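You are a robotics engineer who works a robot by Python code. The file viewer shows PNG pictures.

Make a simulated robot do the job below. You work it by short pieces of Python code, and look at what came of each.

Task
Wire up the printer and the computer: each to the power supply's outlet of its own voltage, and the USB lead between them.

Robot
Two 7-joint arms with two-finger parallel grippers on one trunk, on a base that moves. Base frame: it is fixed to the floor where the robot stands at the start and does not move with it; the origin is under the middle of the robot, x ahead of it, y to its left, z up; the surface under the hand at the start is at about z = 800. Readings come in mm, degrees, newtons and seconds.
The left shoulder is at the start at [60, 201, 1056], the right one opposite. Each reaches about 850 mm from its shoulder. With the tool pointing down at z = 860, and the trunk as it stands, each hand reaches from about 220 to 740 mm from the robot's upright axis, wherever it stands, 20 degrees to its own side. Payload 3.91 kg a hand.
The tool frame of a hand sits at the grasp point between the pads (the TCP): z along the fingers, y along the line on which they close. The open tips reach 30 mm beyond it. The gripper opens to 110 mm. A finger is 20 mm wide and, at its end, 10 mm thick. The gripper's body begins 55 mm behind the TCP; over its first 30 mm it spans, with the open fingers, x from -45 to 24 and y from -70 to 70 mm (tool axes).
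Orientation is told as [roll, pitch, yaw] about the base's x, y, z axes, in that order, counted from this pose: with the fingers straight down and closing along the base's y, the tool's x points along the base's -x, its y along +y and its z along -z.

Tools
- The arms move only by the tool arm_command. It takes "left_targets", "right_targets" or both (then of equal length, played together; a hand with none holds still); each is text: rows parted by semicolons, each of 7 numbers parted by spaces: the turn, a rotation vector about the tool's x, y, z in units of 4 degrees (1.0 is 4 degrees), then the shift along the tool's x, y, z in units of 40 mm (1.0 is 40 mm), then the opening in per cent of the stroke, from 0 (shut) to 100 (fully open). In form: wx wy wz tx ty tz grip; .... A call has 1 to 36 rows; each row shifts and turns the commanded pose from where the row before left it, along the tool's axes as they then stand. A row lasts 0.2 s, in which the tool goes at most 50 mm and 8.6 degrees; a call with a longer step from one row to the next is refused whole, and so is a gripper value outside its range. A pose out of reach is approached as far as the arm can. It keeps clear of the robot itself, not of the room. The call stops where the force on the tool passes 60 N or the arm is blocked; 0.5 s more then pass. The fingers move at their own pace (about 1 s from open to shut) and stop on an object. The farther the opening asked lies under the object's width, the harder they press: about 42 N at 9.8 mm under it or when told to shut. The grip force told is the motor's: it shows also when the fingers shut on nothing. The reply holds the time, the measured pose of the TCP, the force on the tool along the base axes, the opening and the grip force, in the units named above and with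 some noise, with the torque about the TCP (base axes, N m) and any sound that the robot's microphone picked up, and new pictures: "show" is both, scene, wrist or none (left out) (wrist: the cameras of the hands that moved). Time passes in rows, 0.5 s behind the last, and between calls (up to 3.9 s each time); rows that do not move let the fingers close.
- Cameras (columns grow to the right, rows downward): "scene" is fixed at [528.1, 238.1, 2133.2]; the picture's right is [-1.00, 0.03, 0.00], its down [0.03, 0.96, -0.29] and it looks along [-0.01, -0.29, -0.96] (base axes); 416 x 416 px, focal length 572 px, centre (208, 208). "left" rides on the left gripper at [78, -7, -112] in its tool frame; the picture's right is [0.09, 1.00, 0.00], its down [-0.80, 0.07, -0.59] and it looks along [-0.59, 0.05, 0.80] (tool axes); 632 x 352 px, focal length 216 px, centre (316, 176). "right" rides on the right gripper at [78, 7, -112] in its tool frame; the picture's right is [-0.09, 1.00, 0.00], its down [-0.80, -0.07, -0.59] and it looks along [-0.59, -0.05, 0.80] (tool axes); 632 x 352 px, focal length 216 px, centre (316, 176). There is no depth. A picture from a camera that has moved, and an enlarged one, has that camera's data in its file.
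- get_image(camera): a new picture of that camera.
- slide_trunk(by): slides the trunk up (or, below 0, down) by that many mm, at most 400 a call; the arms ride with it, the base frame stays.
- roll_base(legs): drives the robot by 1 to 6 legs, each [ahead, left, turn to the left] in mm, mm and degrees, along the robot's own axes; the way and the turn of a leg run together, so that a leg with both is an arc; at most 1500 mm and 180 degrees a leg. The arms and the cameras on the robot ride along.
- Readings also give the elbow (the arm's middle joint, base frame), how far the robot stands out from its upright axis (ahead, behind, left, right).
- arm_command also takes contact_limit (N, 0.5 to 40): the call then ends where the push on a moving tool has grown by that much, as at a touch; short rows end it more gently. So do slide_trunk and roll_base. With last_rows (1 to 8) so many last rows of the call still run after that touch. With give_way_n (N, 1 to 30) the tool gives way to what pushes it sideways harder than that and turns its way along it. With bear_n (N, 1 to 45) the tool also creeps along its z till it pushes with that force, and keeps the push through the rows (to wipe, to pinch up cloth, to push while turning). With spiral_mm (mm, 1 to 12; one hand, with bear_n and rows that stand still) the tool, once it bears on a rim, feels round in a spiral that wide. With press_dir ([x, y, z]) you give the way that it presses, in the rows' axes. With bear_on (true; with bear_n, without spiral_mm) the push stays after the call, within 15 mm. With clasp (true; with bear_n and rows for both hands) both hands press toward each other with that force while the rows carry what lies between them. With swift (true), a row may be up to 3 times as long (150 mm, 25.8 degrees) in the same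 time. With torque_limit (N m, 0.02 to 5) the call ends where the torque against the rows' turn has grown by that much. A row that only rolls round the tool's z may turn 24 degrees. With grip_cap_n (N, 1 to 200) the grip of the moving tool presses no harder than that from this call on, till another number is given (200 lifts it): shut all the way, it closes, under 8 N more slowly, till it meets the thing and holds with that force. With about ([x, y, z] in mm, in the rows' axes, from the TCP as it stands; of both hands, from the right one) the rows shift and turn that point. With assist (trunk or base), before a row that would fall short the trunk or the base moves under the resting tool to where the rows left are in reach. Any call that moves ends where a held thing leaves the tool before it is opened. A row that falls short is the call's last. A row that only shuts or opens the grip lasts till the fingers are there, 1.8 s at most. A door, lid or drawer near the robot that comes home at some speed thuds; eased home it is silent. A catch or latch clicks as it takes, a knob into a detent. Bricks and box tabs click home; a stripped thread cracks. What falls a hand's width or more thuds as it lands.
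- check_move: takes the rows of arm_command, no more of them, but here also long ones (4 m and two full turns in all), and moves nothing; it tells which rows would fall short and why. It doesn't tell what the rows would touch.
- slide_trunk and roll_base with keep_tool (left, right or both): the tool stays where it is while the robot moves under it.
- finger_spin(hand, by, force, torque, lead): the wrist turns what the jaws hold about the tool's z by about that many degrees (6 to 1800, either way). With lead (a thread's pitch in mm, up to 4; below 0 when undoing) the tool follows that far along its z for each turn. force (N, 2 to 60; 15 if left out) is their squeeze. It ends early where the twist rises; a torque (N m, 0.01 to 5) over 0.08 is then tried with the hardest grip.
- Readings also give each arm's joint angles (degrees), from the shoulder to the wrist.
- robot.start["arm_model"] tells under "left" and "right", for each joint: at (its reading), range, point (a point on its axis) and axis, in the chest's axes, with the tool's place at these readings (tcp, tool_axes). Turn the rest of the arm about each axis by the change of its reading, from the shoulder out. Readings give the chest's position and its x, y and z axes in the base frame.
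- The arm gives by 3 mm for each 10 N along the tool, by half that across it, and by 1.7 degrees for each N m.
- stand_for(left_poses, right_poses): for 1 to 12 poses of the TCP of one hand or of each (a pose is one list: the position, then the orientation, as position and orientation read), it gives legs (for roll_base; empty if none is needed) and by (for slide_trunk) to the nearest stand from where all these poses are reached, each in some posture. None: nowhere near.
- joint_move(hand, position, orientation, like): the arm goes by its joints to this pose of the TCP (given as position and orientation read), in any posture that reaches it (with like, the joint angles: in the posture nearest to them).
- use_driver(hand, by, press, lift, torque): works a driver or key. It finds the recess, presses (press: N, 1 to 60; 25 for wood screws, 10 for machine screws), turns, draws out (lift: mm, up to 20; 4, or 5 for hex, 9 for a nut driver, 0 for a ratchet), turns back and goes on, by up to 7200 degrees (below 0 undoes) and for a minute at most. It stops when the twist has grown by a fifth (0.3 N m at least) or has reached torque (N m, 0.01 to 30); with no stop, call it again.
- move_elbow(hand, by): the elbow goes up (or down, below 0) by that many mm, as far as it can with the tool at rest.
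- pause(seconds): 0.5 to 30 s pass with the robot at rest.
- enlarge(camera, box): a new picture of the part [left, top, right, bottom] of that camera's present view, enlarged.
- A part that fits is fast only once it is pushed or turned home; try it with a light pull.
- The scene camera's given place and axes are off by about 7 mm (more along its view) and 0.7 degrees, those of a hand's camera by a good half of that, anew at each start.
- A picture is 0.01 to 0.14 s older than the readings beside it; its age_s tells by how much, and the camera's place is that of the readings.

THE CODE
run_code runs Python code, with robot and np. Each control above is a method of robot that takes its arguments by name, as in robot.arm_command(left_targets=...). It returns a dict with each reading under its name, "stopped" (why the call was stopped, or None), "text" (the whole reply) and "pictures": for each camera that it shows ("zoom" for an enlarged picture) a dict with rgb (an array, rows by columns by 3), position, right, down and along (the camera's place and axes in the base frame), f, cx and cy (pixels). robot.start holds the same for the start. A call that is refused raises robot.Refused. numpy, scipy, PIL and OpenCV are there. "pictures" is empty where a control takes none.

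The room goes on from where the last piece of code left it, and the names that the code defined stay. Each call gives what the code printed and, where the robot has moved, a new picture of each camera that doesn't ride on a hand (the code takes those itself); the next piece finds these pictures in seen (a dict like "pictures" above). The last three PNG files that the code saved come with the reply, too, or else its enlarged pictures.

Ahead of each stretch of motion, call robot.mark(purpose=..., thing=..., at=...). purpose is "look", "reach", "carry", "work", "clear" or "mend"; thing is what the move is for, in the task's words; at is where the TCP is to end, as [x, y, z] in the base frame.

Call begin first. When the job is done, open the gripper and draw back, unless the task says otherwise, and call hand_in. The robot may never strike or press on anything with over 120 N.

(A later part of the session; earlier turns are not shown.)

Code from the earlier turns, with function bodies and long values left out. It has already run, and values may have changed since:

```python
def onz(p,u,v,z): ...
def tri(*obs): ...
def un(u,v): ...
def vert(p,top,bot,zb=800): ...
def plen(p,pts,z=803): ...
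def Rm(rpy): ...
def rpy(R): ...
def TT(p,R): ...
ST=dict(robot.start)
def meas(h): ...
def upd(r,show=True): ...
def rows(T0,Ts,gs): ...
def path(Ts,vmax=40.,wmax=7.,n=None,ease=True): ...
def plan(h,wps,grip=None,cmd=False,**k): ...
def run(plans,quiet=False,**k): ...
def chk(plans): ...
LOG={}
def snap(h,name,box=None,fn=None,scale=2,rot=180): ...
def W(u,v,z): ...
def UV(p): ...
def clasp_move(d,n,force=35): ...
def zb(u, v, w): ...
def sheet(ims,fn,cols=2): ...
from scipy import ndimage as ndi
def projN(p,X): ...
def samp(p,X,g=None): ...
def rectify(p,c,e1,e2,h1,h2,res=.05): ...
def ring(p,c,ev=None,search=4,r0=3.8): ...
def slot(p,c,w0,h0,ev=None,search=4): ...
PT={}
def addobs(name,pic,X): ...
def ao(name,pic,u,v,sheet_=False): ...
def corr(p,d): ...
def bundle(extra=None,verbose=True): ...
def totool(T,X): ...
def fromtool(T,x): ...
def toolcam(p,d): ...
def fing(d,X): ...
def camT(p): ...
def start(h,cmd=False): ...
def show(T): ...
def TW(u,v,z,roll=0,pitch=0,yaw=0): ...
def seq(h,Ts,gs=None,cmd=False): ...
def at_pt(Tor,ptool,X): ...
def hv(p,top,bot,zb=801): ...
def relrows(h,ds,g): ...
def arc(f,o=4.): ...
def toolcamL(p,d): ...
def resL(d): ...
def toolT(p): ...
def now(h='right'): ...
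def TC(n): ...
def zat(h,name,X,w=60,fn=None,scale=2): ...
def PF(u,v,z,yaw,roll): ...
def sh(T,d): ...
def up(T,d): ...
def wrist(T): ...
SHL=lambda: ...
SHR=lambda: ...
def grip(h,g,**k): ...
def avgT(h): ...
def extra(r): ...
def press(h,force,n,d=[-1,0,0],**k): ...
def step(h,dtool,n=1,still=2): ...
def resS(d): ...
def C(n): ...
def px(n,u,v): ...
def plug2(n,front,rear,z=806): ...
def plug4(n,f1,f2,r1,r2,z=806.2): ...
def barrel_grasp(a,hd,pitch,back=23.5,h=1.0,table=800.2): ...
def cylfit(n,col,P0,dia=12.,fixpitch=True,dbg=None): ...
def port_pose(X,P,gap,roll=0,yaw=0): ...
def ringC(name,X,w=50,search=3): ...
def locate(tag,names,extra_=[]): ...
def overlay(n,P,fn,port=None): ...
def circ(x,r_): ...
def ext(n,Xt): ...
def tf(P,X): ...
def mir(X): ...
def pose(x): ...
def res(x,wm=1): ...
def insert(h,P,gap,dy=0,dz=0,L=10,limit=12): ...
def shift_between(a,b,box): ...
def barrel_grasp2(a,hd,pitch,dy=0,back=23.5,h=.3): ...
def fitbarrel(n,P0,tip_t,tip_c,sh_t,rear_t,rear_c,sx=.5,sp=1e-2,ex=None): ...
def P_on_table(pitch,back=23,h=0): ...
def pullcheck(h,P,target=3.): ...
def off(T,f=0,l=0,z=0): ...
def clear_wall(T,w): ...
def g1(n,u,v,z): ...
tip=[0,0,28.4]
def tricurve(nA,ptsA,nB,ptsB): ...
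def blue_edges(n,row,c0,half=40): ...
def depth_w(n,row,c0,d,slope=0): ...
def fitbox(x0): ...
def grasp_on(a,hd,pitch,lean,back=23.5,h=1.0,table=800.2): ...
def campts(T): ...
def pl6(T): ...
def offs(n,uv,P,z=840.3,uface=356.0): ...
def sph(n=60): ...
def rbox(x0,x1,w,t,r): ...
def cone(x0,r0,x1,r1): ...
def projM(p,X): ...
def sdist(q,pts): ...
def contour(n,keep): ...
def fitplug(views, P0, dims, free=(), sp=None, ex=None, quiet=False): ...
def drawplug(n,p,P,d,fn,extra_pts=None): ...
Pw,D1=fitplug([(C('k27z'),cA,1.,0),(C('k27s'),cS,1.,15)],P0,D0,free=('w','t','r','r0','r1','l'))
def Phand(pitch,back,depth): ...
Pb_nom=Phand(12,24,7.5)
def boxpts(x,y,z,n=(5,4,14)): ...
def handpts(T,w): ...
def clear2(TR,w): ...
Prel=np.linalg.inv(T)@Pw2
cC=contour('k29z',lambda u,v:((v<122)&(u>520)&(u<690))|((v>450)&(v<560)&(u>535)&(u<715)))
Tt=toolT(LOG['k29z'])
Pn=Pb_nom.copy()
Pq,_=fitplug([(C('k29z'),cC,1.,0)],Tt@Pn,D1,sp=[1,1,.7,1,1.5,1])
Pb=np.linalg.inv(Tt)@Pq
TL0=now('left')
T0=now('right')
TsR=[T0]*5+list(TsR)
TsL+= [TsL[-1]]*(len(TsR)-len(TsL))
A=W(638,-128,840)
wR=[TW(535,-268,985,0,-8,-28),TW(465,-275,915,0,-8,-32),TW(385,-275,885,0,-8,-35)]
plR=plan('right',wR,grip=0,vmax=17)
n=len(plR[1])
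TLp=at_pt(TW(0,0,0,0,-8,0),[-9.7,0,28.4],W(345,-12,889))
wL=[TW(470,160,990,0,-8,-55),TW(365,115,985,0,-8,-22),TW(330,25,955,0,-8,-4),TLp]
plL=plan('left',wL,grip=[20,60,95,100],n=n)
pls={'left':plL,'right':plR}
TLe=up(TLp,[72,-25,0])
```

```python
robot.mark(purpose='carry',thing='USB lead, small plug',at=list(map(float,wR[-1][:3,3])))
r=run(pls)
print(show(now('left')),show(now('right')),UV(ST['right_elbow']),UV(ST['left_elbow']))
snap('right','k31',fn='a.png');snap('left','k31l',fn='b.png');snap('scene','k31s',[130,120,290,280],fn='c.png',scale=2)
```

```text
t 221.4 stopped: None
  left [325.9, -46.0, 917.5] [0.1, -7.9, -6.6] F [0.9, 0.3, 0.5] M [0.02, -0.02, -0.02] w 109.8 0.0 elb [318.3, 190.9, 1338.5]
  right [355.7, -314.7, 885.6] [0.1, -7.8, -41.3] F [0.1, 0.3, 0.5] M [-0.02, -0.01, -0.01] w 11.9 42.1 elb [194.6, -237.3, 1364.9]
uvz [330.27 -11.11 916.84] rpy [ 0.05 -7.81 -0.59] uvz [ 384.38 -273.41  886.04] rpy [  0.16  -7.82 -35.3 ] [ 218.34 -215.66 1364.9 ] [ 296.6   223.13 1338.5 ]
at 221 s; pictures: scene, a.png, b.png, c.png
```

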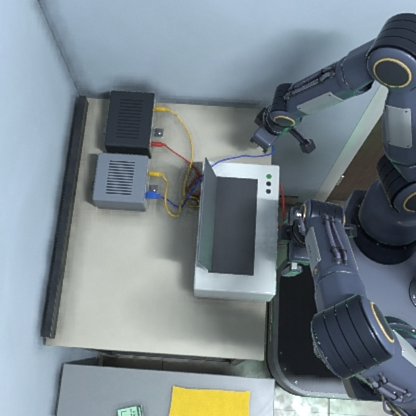

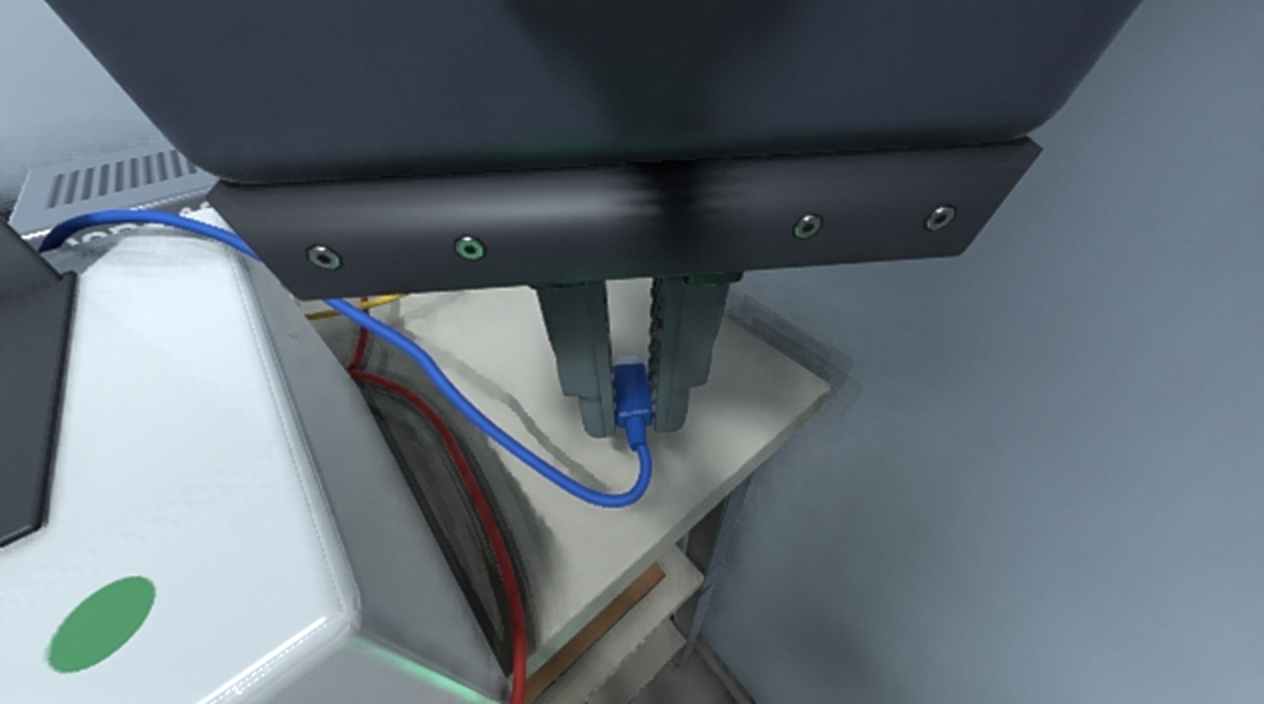

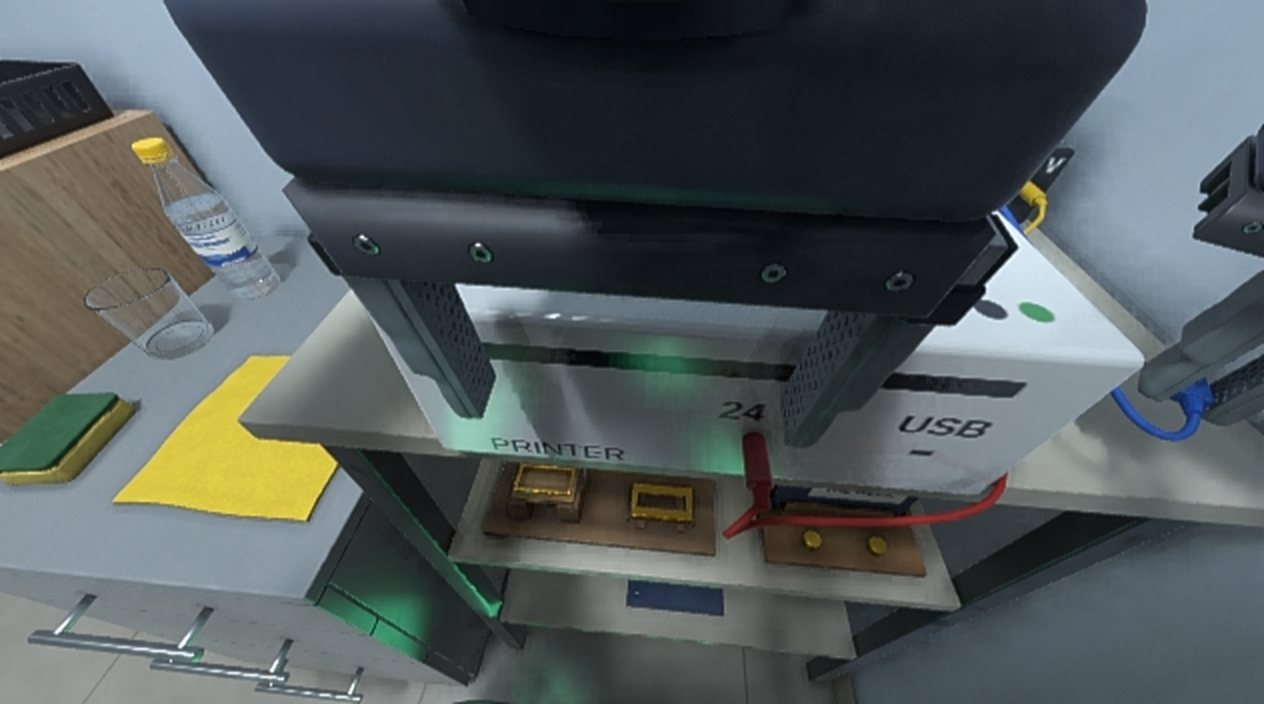

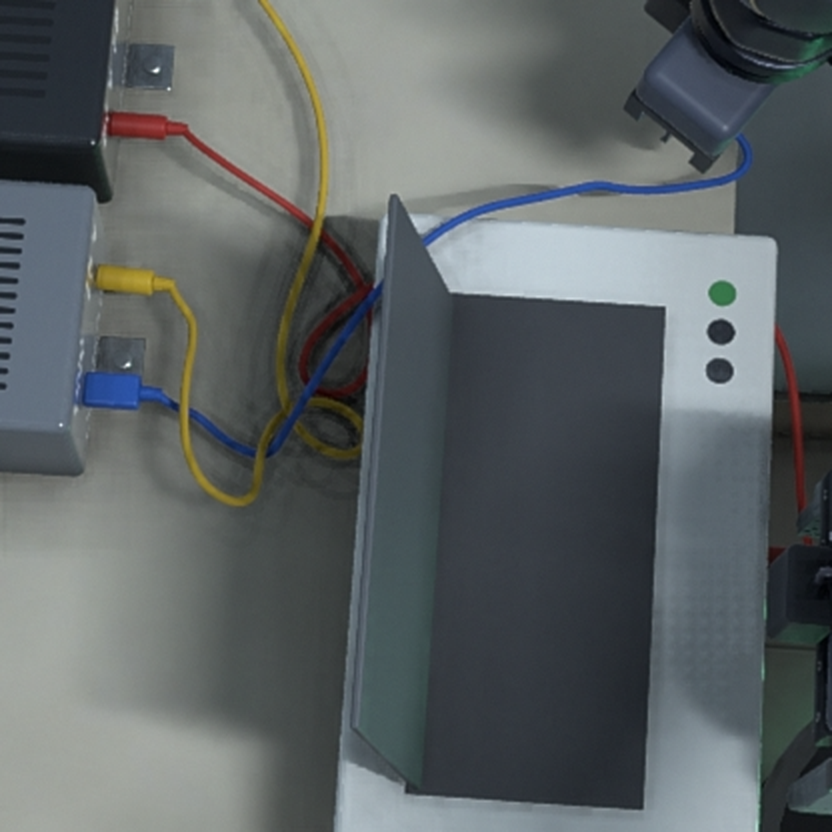

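```python
wR=[TW(470,-315,895,0,-8,-45),TW(565,-328,880,0,-8,-55)]
pl=plan('right',wR,grip=0,vmax=22);c=chk({'right':pl})
if 'every row' in c['text']:
    robot.mark(purpose='mend',thing='USB lead',at=list(map(float,wR[-1][:3,3])))
    r=run({'right':pl})
    snap('right','k32',fn='a.png');snap('scene','k32s',[130,100,290,260],fn='c.png',scale=2)
```

```text
every row is in reach
t 224.2 stopped: None
  left [328.5, -44.7, 916.9] [0.1, -7.9, -6.7] F [-0.5, -0.3, 0.5] M [0.02, -0.01, 0.0] w 109.8 0.0 elb [318.3, 190.9, 1338.5]
  right [528.9, -387.4, 880.5] [0.1, -8.1, -60.4] F [-0.2, -1.1, 0.8] M [0.0, -0.02, 0.01] w 11.9 41.8 elb [314.8, -240.8, 1296.7]
at 224 s; pictures: scene, a.png, c.png
```

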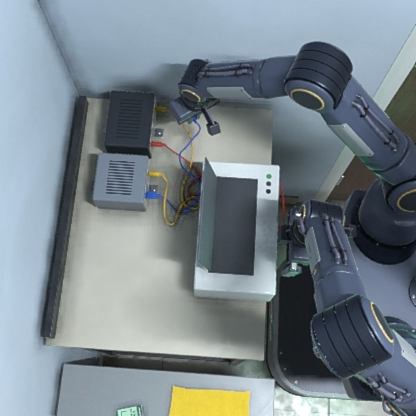

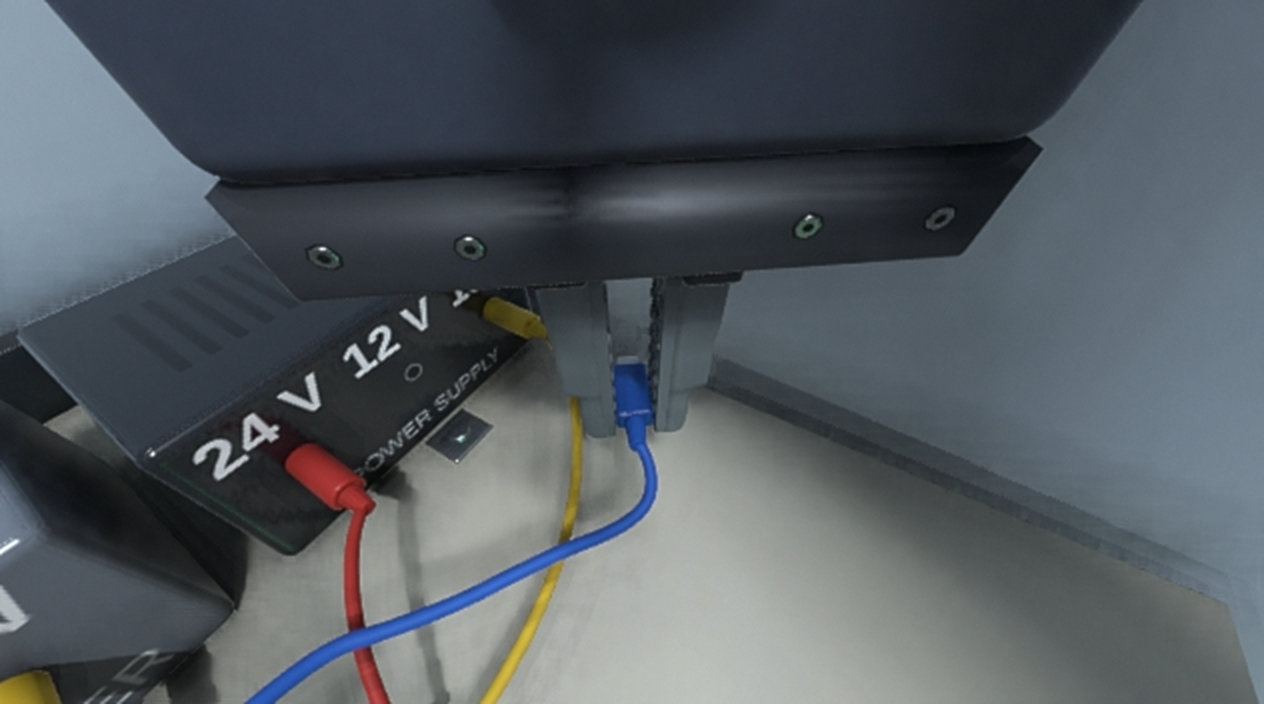

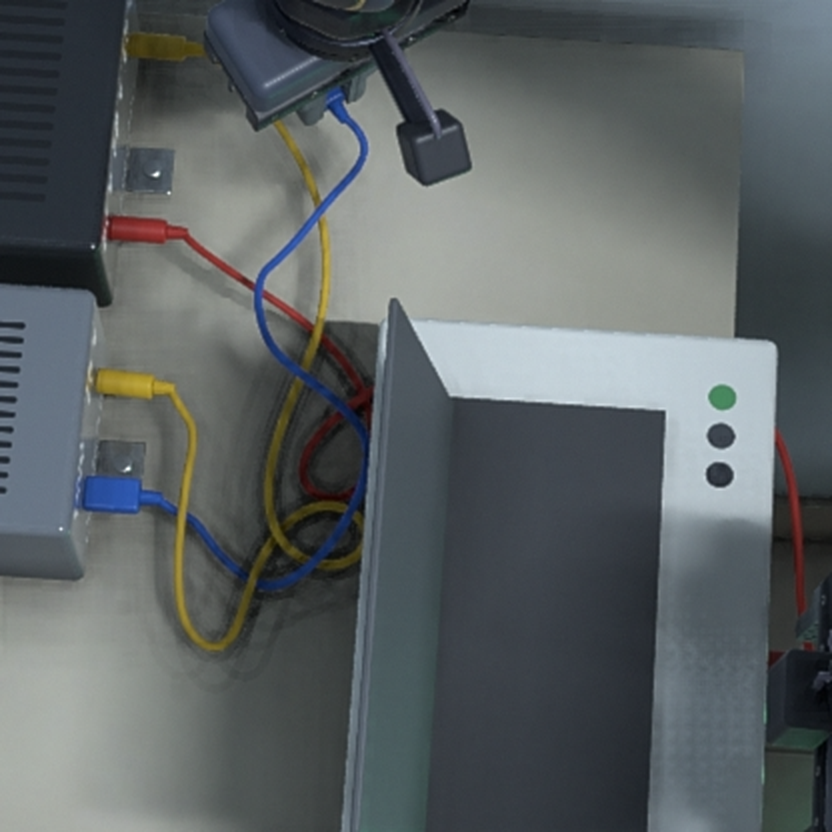

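```python
_=tricurve('k32s',[(362,150),(320,212),(268,272),(260,320),(290,365)],'k32',[(640,445),(652,480),(640,512),(600,537),(540,562),(450,605),(360,638),(310,660),(255,700)])
wR=[TW(530,-338,852,0,-8,-55),TW(470,-338,846,0,-8,-52),TW(420,-325,848,0,-8,-48)]
pl=plan('right',wR,grip=0,vmax=16);c=chk({'right':pl})
if 'every row' in c['text']:
    robot.mark(purpose='carry',thing='USB lead, small plug',at=list(map(float,wR[-1][:3,3])))
    r=run({'right':pl});print(UV(ST['right_elbow']))
    snap('right','k33',fn='a.png');snap('scene','k33s',[130,100,290,260],fn='c.png',scale=2)
```

```text
(362, 150) [ 548.1 -305.6  847.2] 0.01
(320, 212) [ 565.7 -272.2  847.8] 0.0
(268, 272) [ 586.7 -234.   862.9] 0.0
(260, 320) [ 592.5 -216.2  856.5] 4.79
(290, 365) [ 586.2 -207.   849.4] 17.15
every row is in reach
t 227.1 stopped: None
  left [328.6, -44.8, 916.8] [0.1, -7.9, -6.7] F [-0.1, -0.8, 0.8] M [0.0, 0.0, 0.03] w 109.8 0.1 elb [318.3, 190.9, 1338.5]
  right [384.8, -367.3, 850.7] [-0.1, -7.9, -54.5] F [0.7, 1.1, -0.1] M [0.01, -0.05, -0.01] w 11.9 42.5 elb [254.9, -257.1, 1332.6]
[ 280.38 -229.05 1332.6 ]
at 227 s; pictures: scene, a.png, c.png
```

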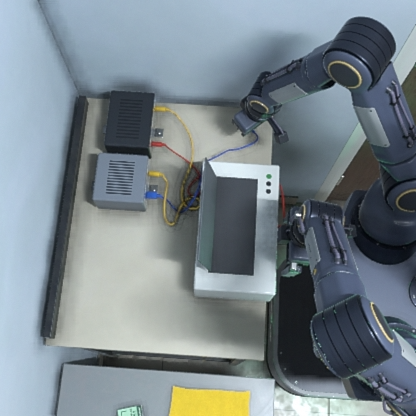

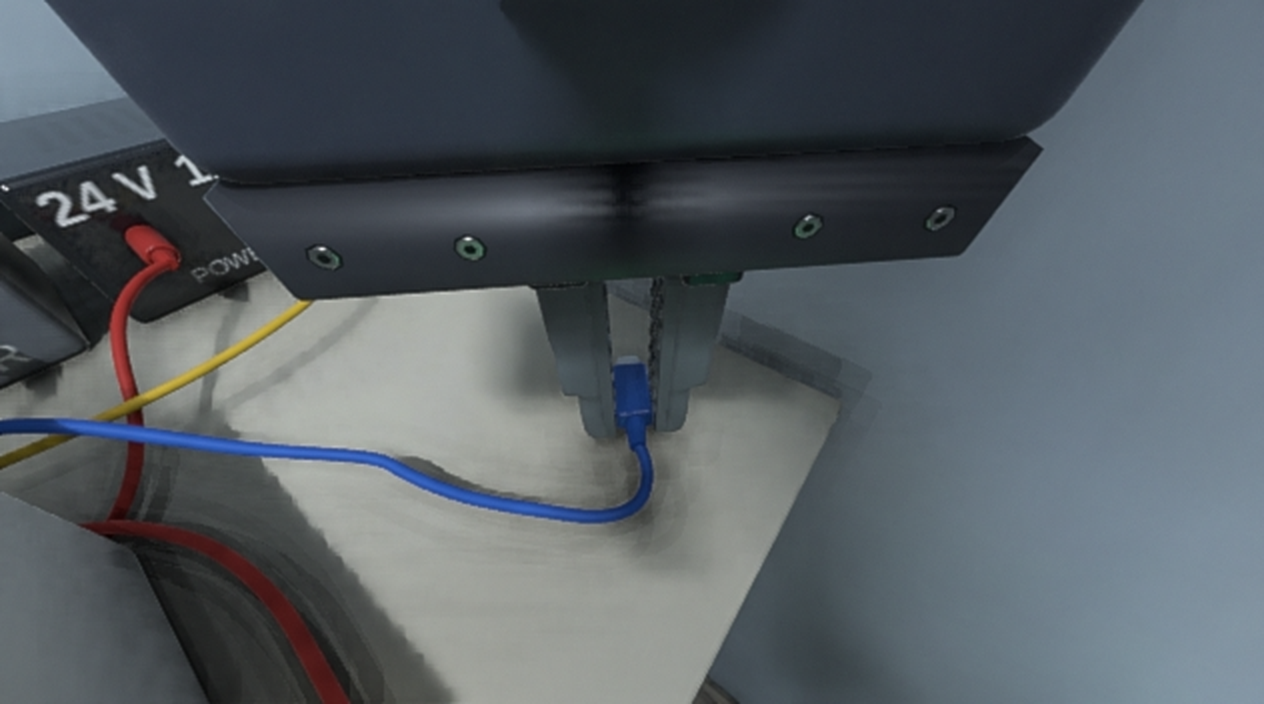

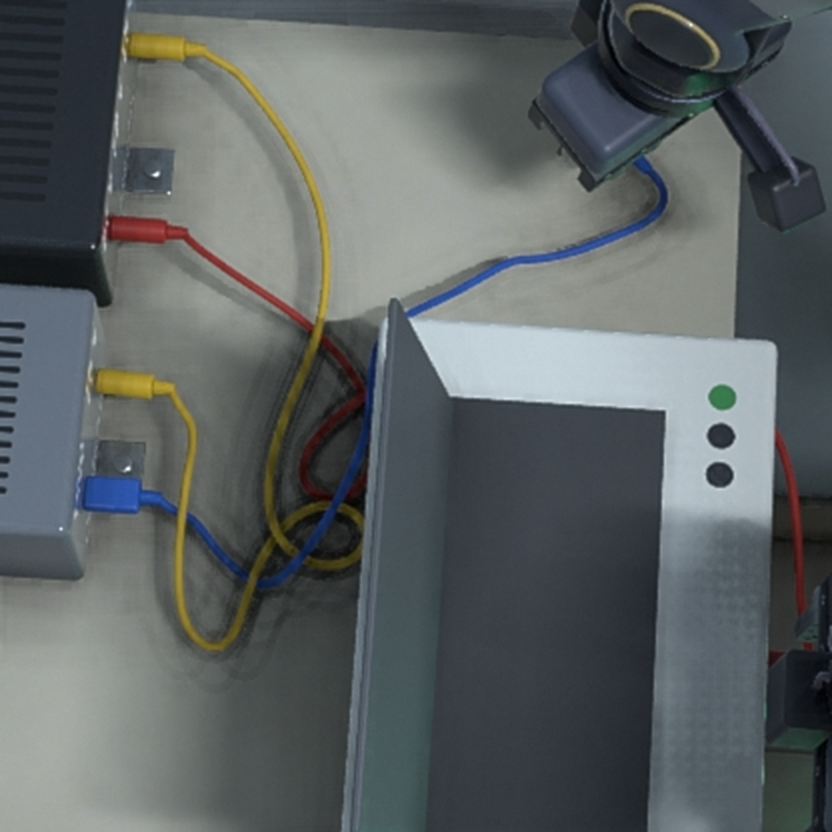

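```python
def green(tag):
    zat('scene',tag,W(*GB,911),w=40);im=LOG[tag]['rgb'].astype(float);m=(im[...,1]-im[...,0]>35)&(im[...,1]-im[...,2]>20)
    lab,k=ndi.label(m)
    if k==0: return None
    i=np.argmax(np.bincount(lab.ravel())[1:])+1;y,x=ndi.center_of_mass(lab==i);return UV(onz(C(tag),x+.5,y+.5,910.4)).round(1),int((lab==i).sum())
GB=(380,-168);print('green',green('g0'))
Tq=TW(368,-288,862,0,-8,-35)
robot.mark(purpose='carry',thing='USB lead, small plug',at=list(map(float,Tq[:3,3])))
r=run({'right':plan('right',[Tq],grip=0,vmax=12)},quiet=True);print(ST['right_contact_force'])
TL0=now('left');d0=W(11.5,0,0);dd=W(61,-25,0)
robot.mark(purpose='work',thing='printer',at=list(map(float,TL0[:3,3]+d0+dd)))
ds=[d0*.5,d0*.85]+[d0+dd*s for s in np.linspace(0.02,.55,7)]
r=run({'left':relrows('left',ds,100)})
GB=(412,-181);print('green',green('g1'))
snap('right','k34',fn='a.png');snap('scene','k34s',[130,100,310,310],fn='c.png',scale=2)
```

```text
green (array([ 379.5, -168.1,  910.4]), 2262)
[1.3, 0.6, -0.7]
t 231.3 stopped: None
  left [369.2, -61.1, 917.7] [-0.1, -7.5, -6.8] F [-5.8, 0.7, 0.0] M [0.0, 0.19, -0.21] w 109.8 0.0 elb [340.2, 182.3, 1315.8]
  right [336.2, -326.2, 863.6] [0.2, -8.3, -41.1] F [0.4, -0.5, -1.1] M [0.01, 0.0, 0.01] w 11.9 41.9 elb [210.8, -249.4, 1356.8]
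green (array([ 407.6, -168.2,  910.4]), 2248)
at 231 s; pictures: scene, a.png, c.png
```

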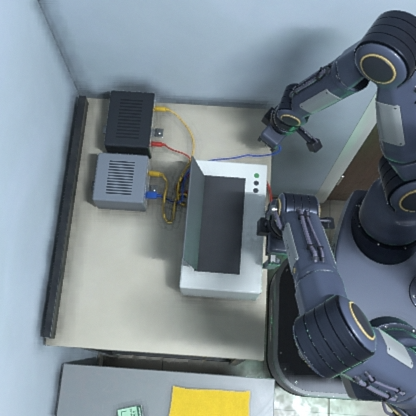

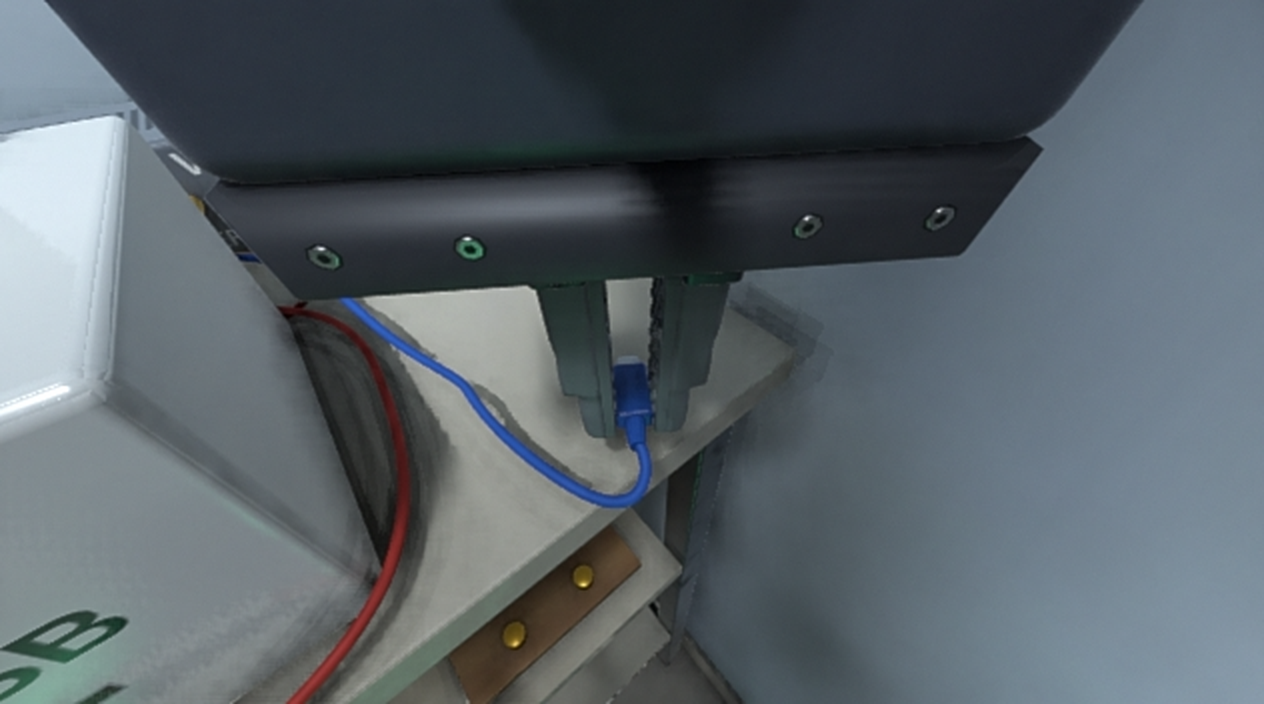

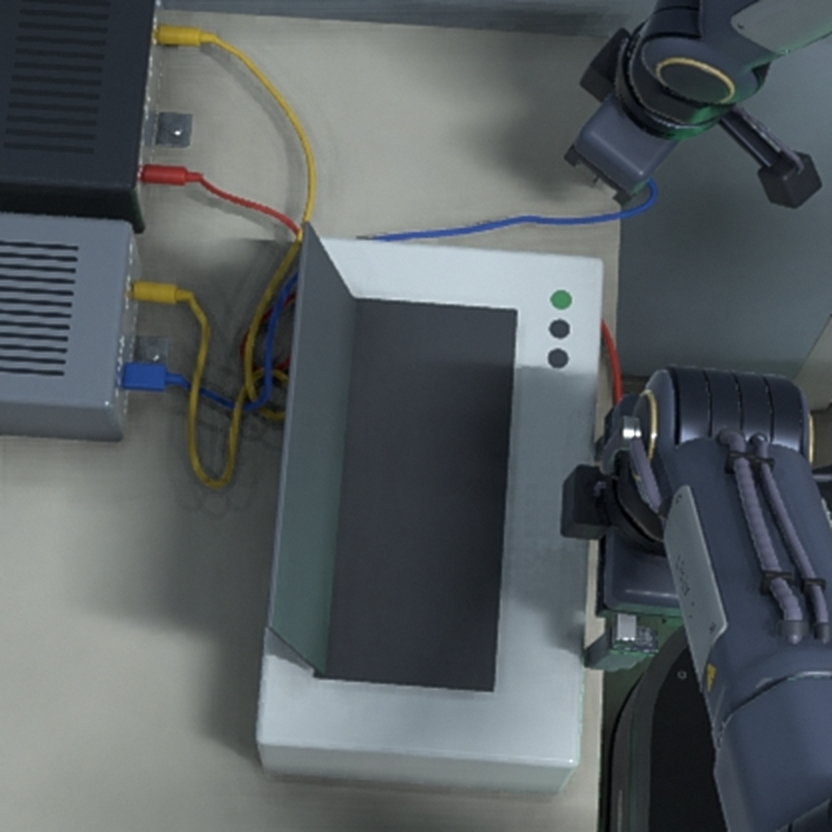

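```python
def prpose(n,fr,fl,rl):
    q=[UV(onz(C(n),*px(n,*a),910)) for a in(fr,fl,rl)];d=q[1]-q[0];print([x.round(1) for x in q],'yaw',np.degrees(np.arctan2(-d[0],d[1])).round(2))
prpose('k34s',(603,258),(581,765),(257,737))
print(UV(onz(C('k34s'),*px('k34s',518,310),911)),UV(onz(C('k34s'),*px('k34s',495,690),911)))
print(UV(onz(C('k23s'),*px('k23s',606,400),911)),UV(onz(C('k23s'),*px('k23s',598,688),911)))
print(show(now('left')))
snap('left','k34l',fn='a.png');snap('scene','k34t',[135,155,205,235],fn='c.png',scale=2)
print([k for k in LOG if k.startswith('S')][:8], 'PT' in globals() and list(PT.keys()))
```

```text
[array([ 384.3, -195.7,  910. ]), array([386.6,  99.5, 910. ]), array([563.1,  95.6, 910. ])] yaw -0.44
[ 432.25 -160.01  911.  ] [435.14  61.64 911.  ]
[407.05 -94.85 911.  ] [405.14  62.39 911.  ]
uvz [373.77 -24.36 917.5 ] rpy [ 0.06 -7.35 -0.8 ]
['S5', 'S11', 'S21', 'S25', 'S30', 'S34', 'S35', 'S40'] ['pc19', 'ps24', 'ps12', 'ps19', 'pcusb']
at 231 s; pictures: a.png, c.png
```

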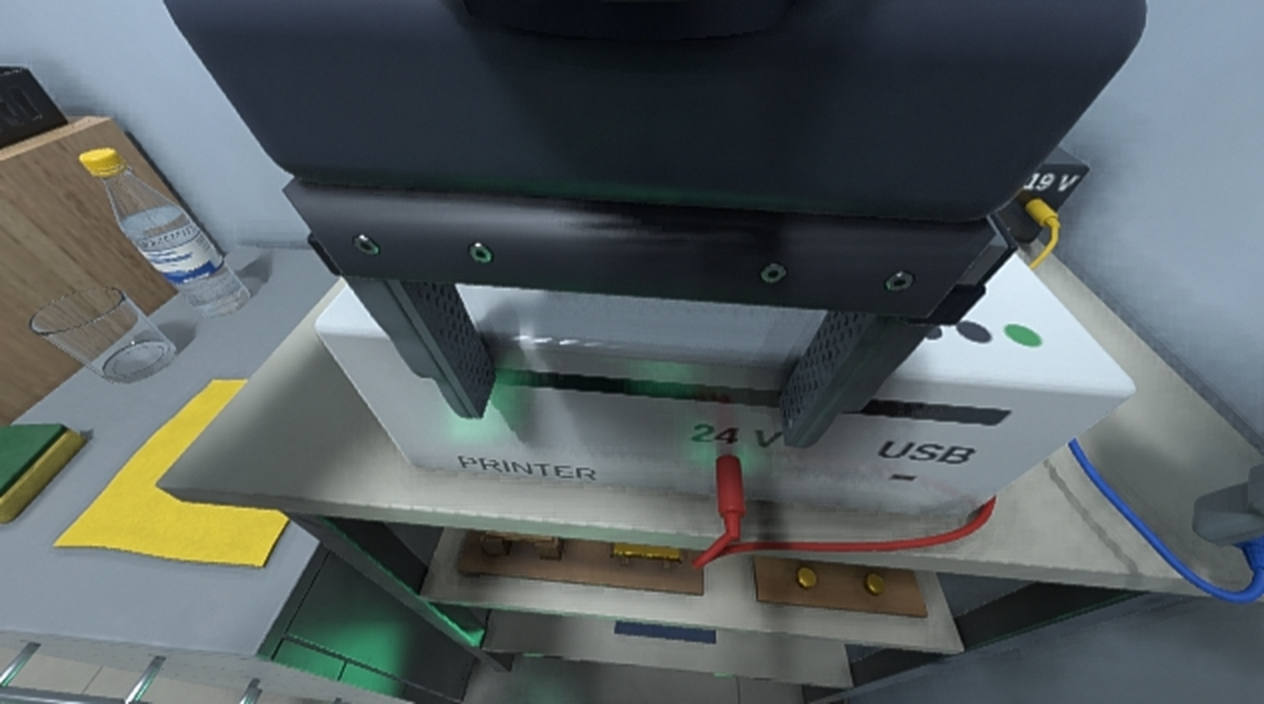

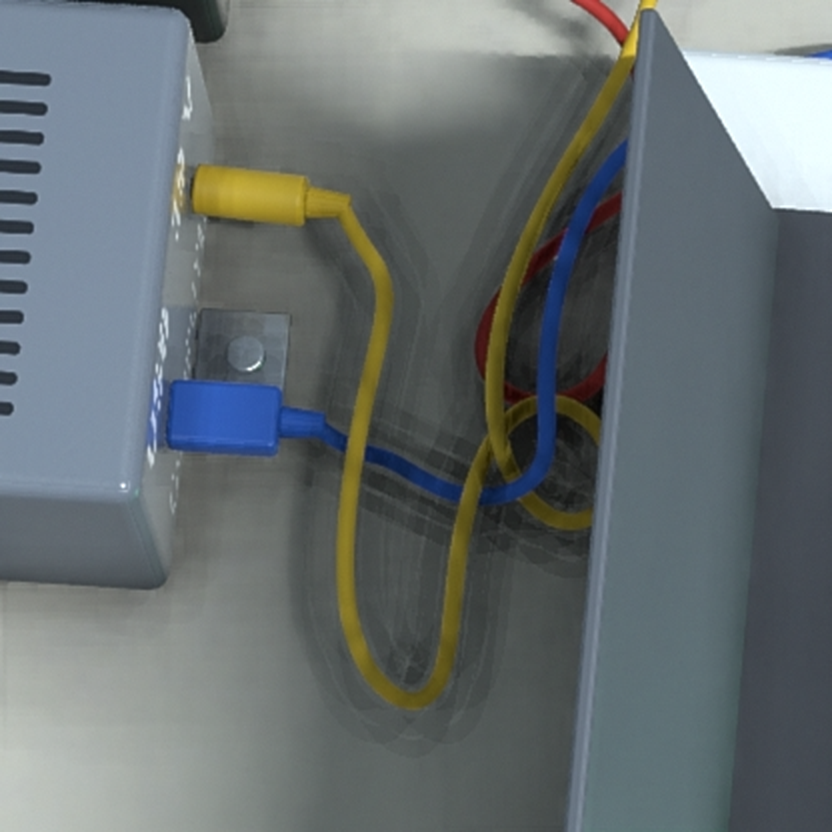

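```python
s=np.linspace(0,1,8)[1:];s=.5*s+.5*s*s*(3-2*s)
TL0=now('left');robot.mark(purpose='work',thing='printer',at=list(map(float,TL0[:3,3]+W(34,0,0))))
r=run({'left':relrows('left',[W(34.5*k,0,0) for k in s],100),'right':relrows('right',[W(18*k,14*k,3*k) for k in s],0)})
GB=(442,-168);print('green',green('g2'))
snap('right','k35',fn='a.png');snap('scene','k35s',[130,130,290,310],fn='c.png',scale=2);snap('scene','k35t',[135,140,205,230],fn='b.png',scale=2)
```

```text
t 233.0 stopped: None
  left [401.5, -65.7, 917.5] [0.0, -7.4, -6.9] F [-7.3, 0.4, 0.1] M [0.06, 0.2, -0.33] w 109.8 0.1 elb [353.4, 186.4, 1310.2]
  right [354.7, -316.7, 865.1] [0.2, -8.3, -41.1] F [-0.1, -0.3, -0.4] M [0.01, -0.01, 0.03] w 11.9 42.2 elb [223.5, -237.6, 1356.8]
green (array([ 440.6, -166.9,  910.4]), 2255)
at 233 s; pictures: scene, a.png, c.png, b.png
```

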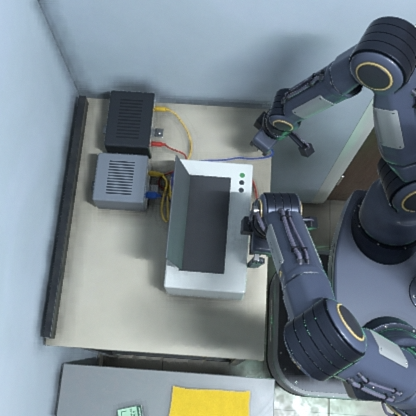

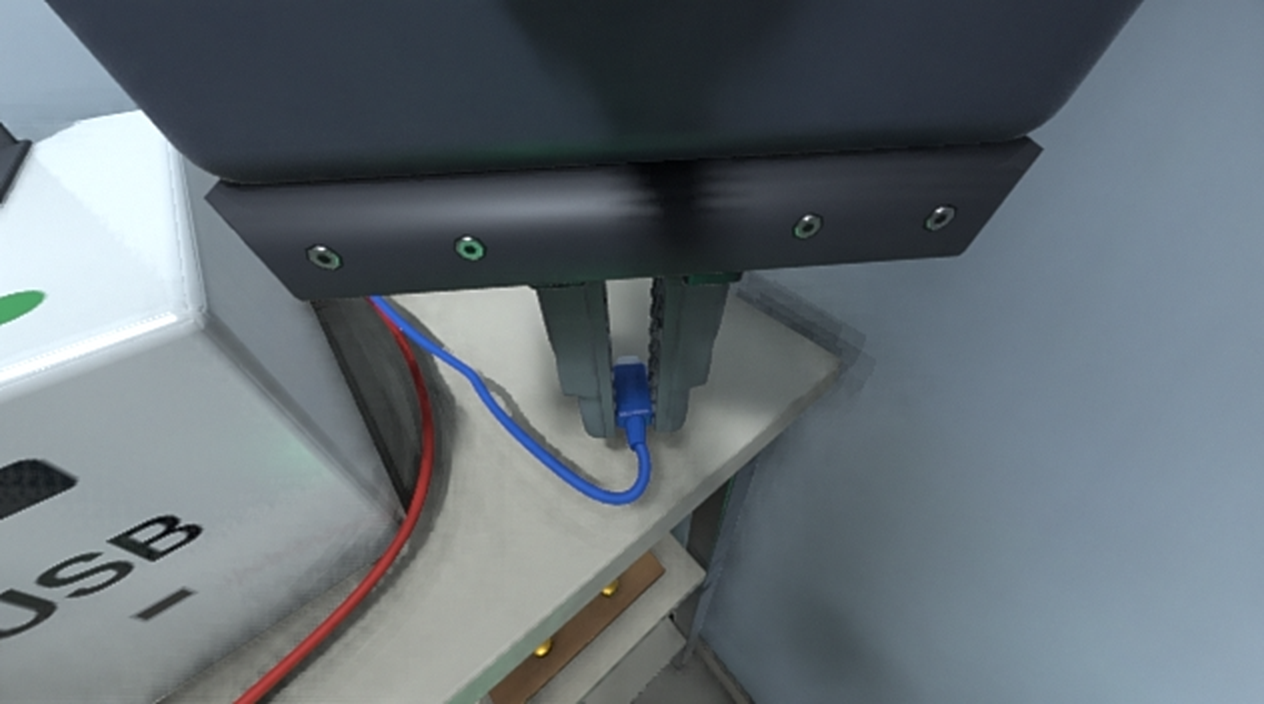

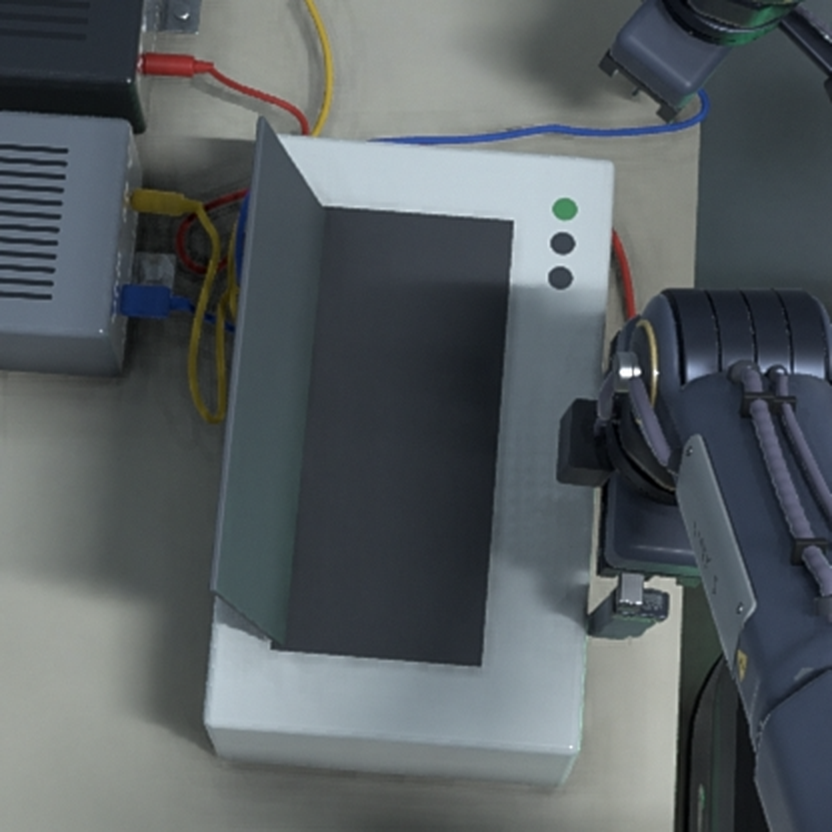

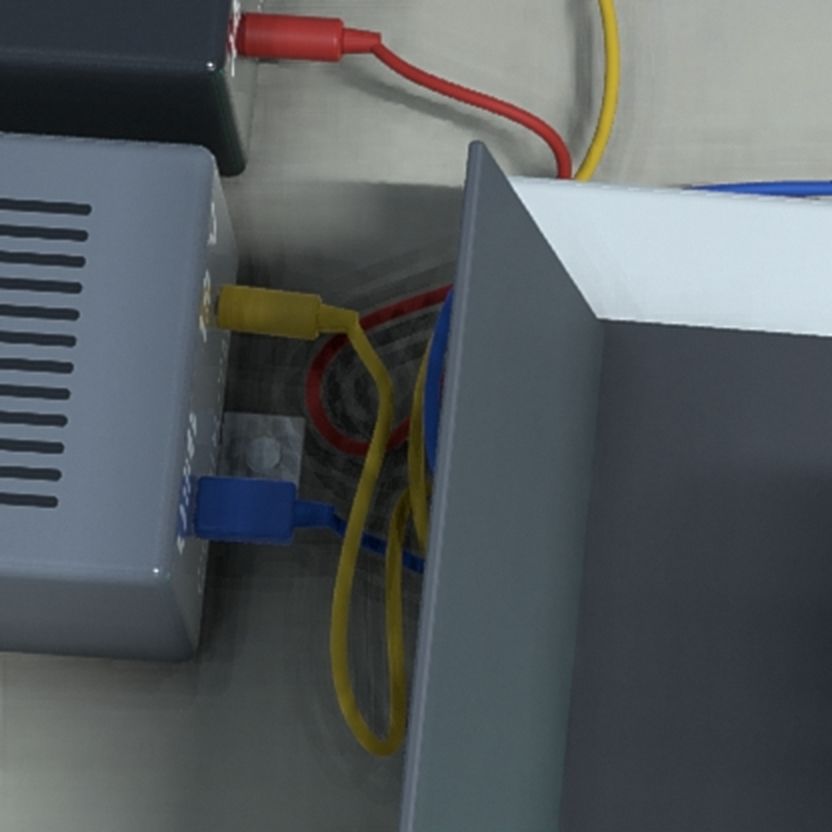

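```python
zat('right','k35u',W(416.5,-147.3,840.3),w=70,fn='c.png')
prpose('k35s',(613,160),(580,748),(206,722))
XU=W(416.5,-147.3,840.3)
def usb_pose(X,gap,yaw=0): q=UV(X);return sh(PF(q[0],q[1],q[2],yaw,0),[-6.5-gap,0,0])@np.linalg.inv(Pb)
Tp=usb_pose(XU,11,-0.8);print(show(Tp))
wR=[TW(372,-238,890,0,-9,-10),TW(361,-192,893,0,-10,14),TW(368,-156,877,0,-11,7),Tp]
plR=plan('right',wR,grip=0,vmax=14,wmax=6);n=len(plR[1])
TL0=now('left');TL=at_pt(TW(0,0,0,0,-6,-80),tip,W(501,-25,921))
wL=[up(TL0,[-9,0,14]),TW(405,-15,965,0,-7,-12),TW(460,-12,968,0,-6,-55),TL]
plL=plan('left',wL,grip=[90,40,5,0],n=n);print(n)
for T,g in zip(plL[1],plL[2]): print(show(T),round(g),np.array([UV(fromtool(T,[-9.7,s_*(g*.55+10),28.4])) for s_ in(1,-1)]).round().tolist())
pls={'left':plL,'right':plR};c=chk(pls)
```

```text
[array([ 417.9, -194.8,  910. ]), array([421.5,  99. , 910. ]), array([596.,  98., 910.])] yaw -0.69
uvz [ 377.86 -146.89  862.89] rpy [  0.74 -11.81  -1.47]
16
uvz [400.95 -22.92 925.82] rpy [ 0.02 -7.48 -0.94] 94 [[415.0, 39.0, 899.0], [413.0, -85.0, 899.0]]
uvz [399.75 -20.03 946.53] rpy [ 0.02 -7.37 -3.09] 73 [[416.0, 29.0, 920.0], [410.0, -71.0, 920.0]]
uvz [402.96 -15.98 961.94] rpy [ 0.01 -7.11 -9.  ] 52 [[422.0, 20.0, 935.0], [410.0, -56.0, 935.0]]
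uvz [407.46 -14.76 965.47] rpy [  0.    -6.91 -14.92] 38 [[428.0, 12.0, 938.0], [412.0, -48.0, 938.0]]
uvz [413.34 -14.25 966.27] rpy [  0.01  -6.73 -20.83] 33 [[435.0, 7.0, 939.0], [415.0, -45.0, 939.0]]
uvz [420.24 -13.74 966.89] rpy [  0.02  -6.56 -26.75] 28 [[443.0, 3.0, 940.0], [420.0, -42.0, 940.0]]
uvz [427.92 -13.26 967.35] rpy [  0.02  -6.39 -32.67] 23 [[451.0, -1.0, 940.0], [426.0, -39.0, 940.0]]
uvz [436.16 -12.81 967.67] rpy [  0.02  -6.24 -38.58] 18 [[459.0, -5.0, 941.0], [434.0, -36.0, 940.0]]
uvz [444.72 -12.44 967.88] rpy [  0.02  -6.12 -44.5 ] 14 [[466.0, -9.0, 941.0], [442.0, -34.0, 941.0]]
uvz [453.38 -12.15 967.98] rpy [  0.01  -6.04 -50.41] 9 [[473.0, -12.0, 941.0], [450.0, -31.0, 941.0]]
uvz [461.92 -12.01 967.92] rpy [ -0.    -5.99 -56.33] 5 [[479.0, -16.0, 941.0], [458.0, -29.0, 941.0]]
uvz [470.85 -13.1  965.75] rpy [ -0.01  -5.97 -62.25] 4 [[487.0, -19.0, 939.0], [466.0, -30.0, 939.0]]
uvz [480.34 -15.47 961.33] rpy [ -0.02  -5.96 -68.16] 2 [[496.0, -23.0, 934.0], [475.0, -31.0, 934.0]]
uvz [490.27 -18.63 955.52] rpy [ -0.02  -5.97 -74.08] 1 [[504.0, -28.0, 928.0], [483.0, -34.0, 928.0]]
uvz [497.09 -20.94 951.31] rpy [ -0.01  -5.99 -78.05] 0 [[510.0, -31.0, 924.0], [490.0, -35.0, 924.0]]
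uvz [500.48 -22.08 949.24] rpy [  0.  -6. -80.] 0 [[513.0, -33.0, 922.0], [493.0, -36.0, 922.0]]
every row is in reach
at 233 s; pictures: scene, c.png
```

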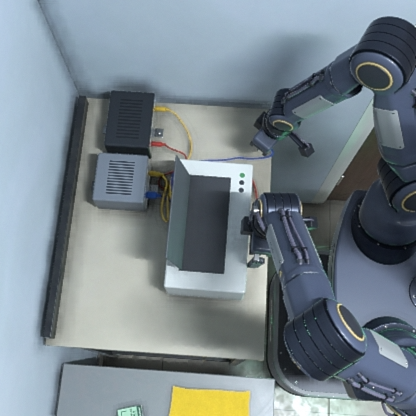

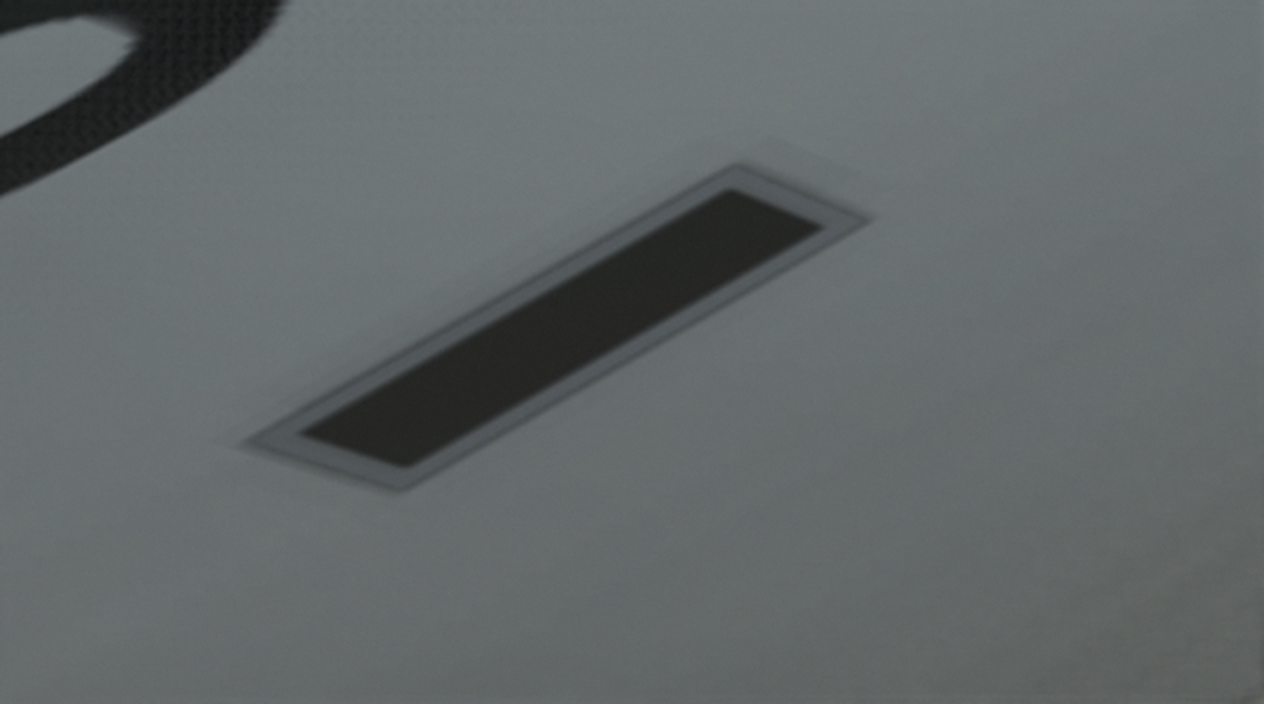

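```python
robot.mark(purpose='carry',thing='USB lead, small plug',at=list(map(float,Tp[:3,3])))
r=run(pls)
print(show(now('left')),show(now('right')),UV(ST['right_elbow']))
snap('right','k36',fn='a.png');snap('right','k36p',zb(635,385,110),fn='b.png')
```

```text
t 236.7 stopped: None
  left [497.2, -72.8, 952.2] [0.7, -6.3, -85.4] F [-0.5, 0.2, -0.2] M [-0.04, 0.02, -0.02] w 0.0 30.5 elb [415.5, 242.2, 1247.8]
  right [360.7, -187.2, 863.5] [0.8, -11.8, -7.3] F [0.7, -0.9, 0.2] M [-0.02, 0.0, 0.02] w 11.9 41.7 elb [230.0, -185.1, 1365.3]
uvz [502.98 -20.07 951.57] rpy [  0.64  -6.33 -79.46] uvz [ 376.5  -148.49  862.94] rpy [  0.77 -11.8   -1.16] [ 248.09 -160.04 1365.3 ]
at 237 s; pictures: scene, a.png, b.png
```

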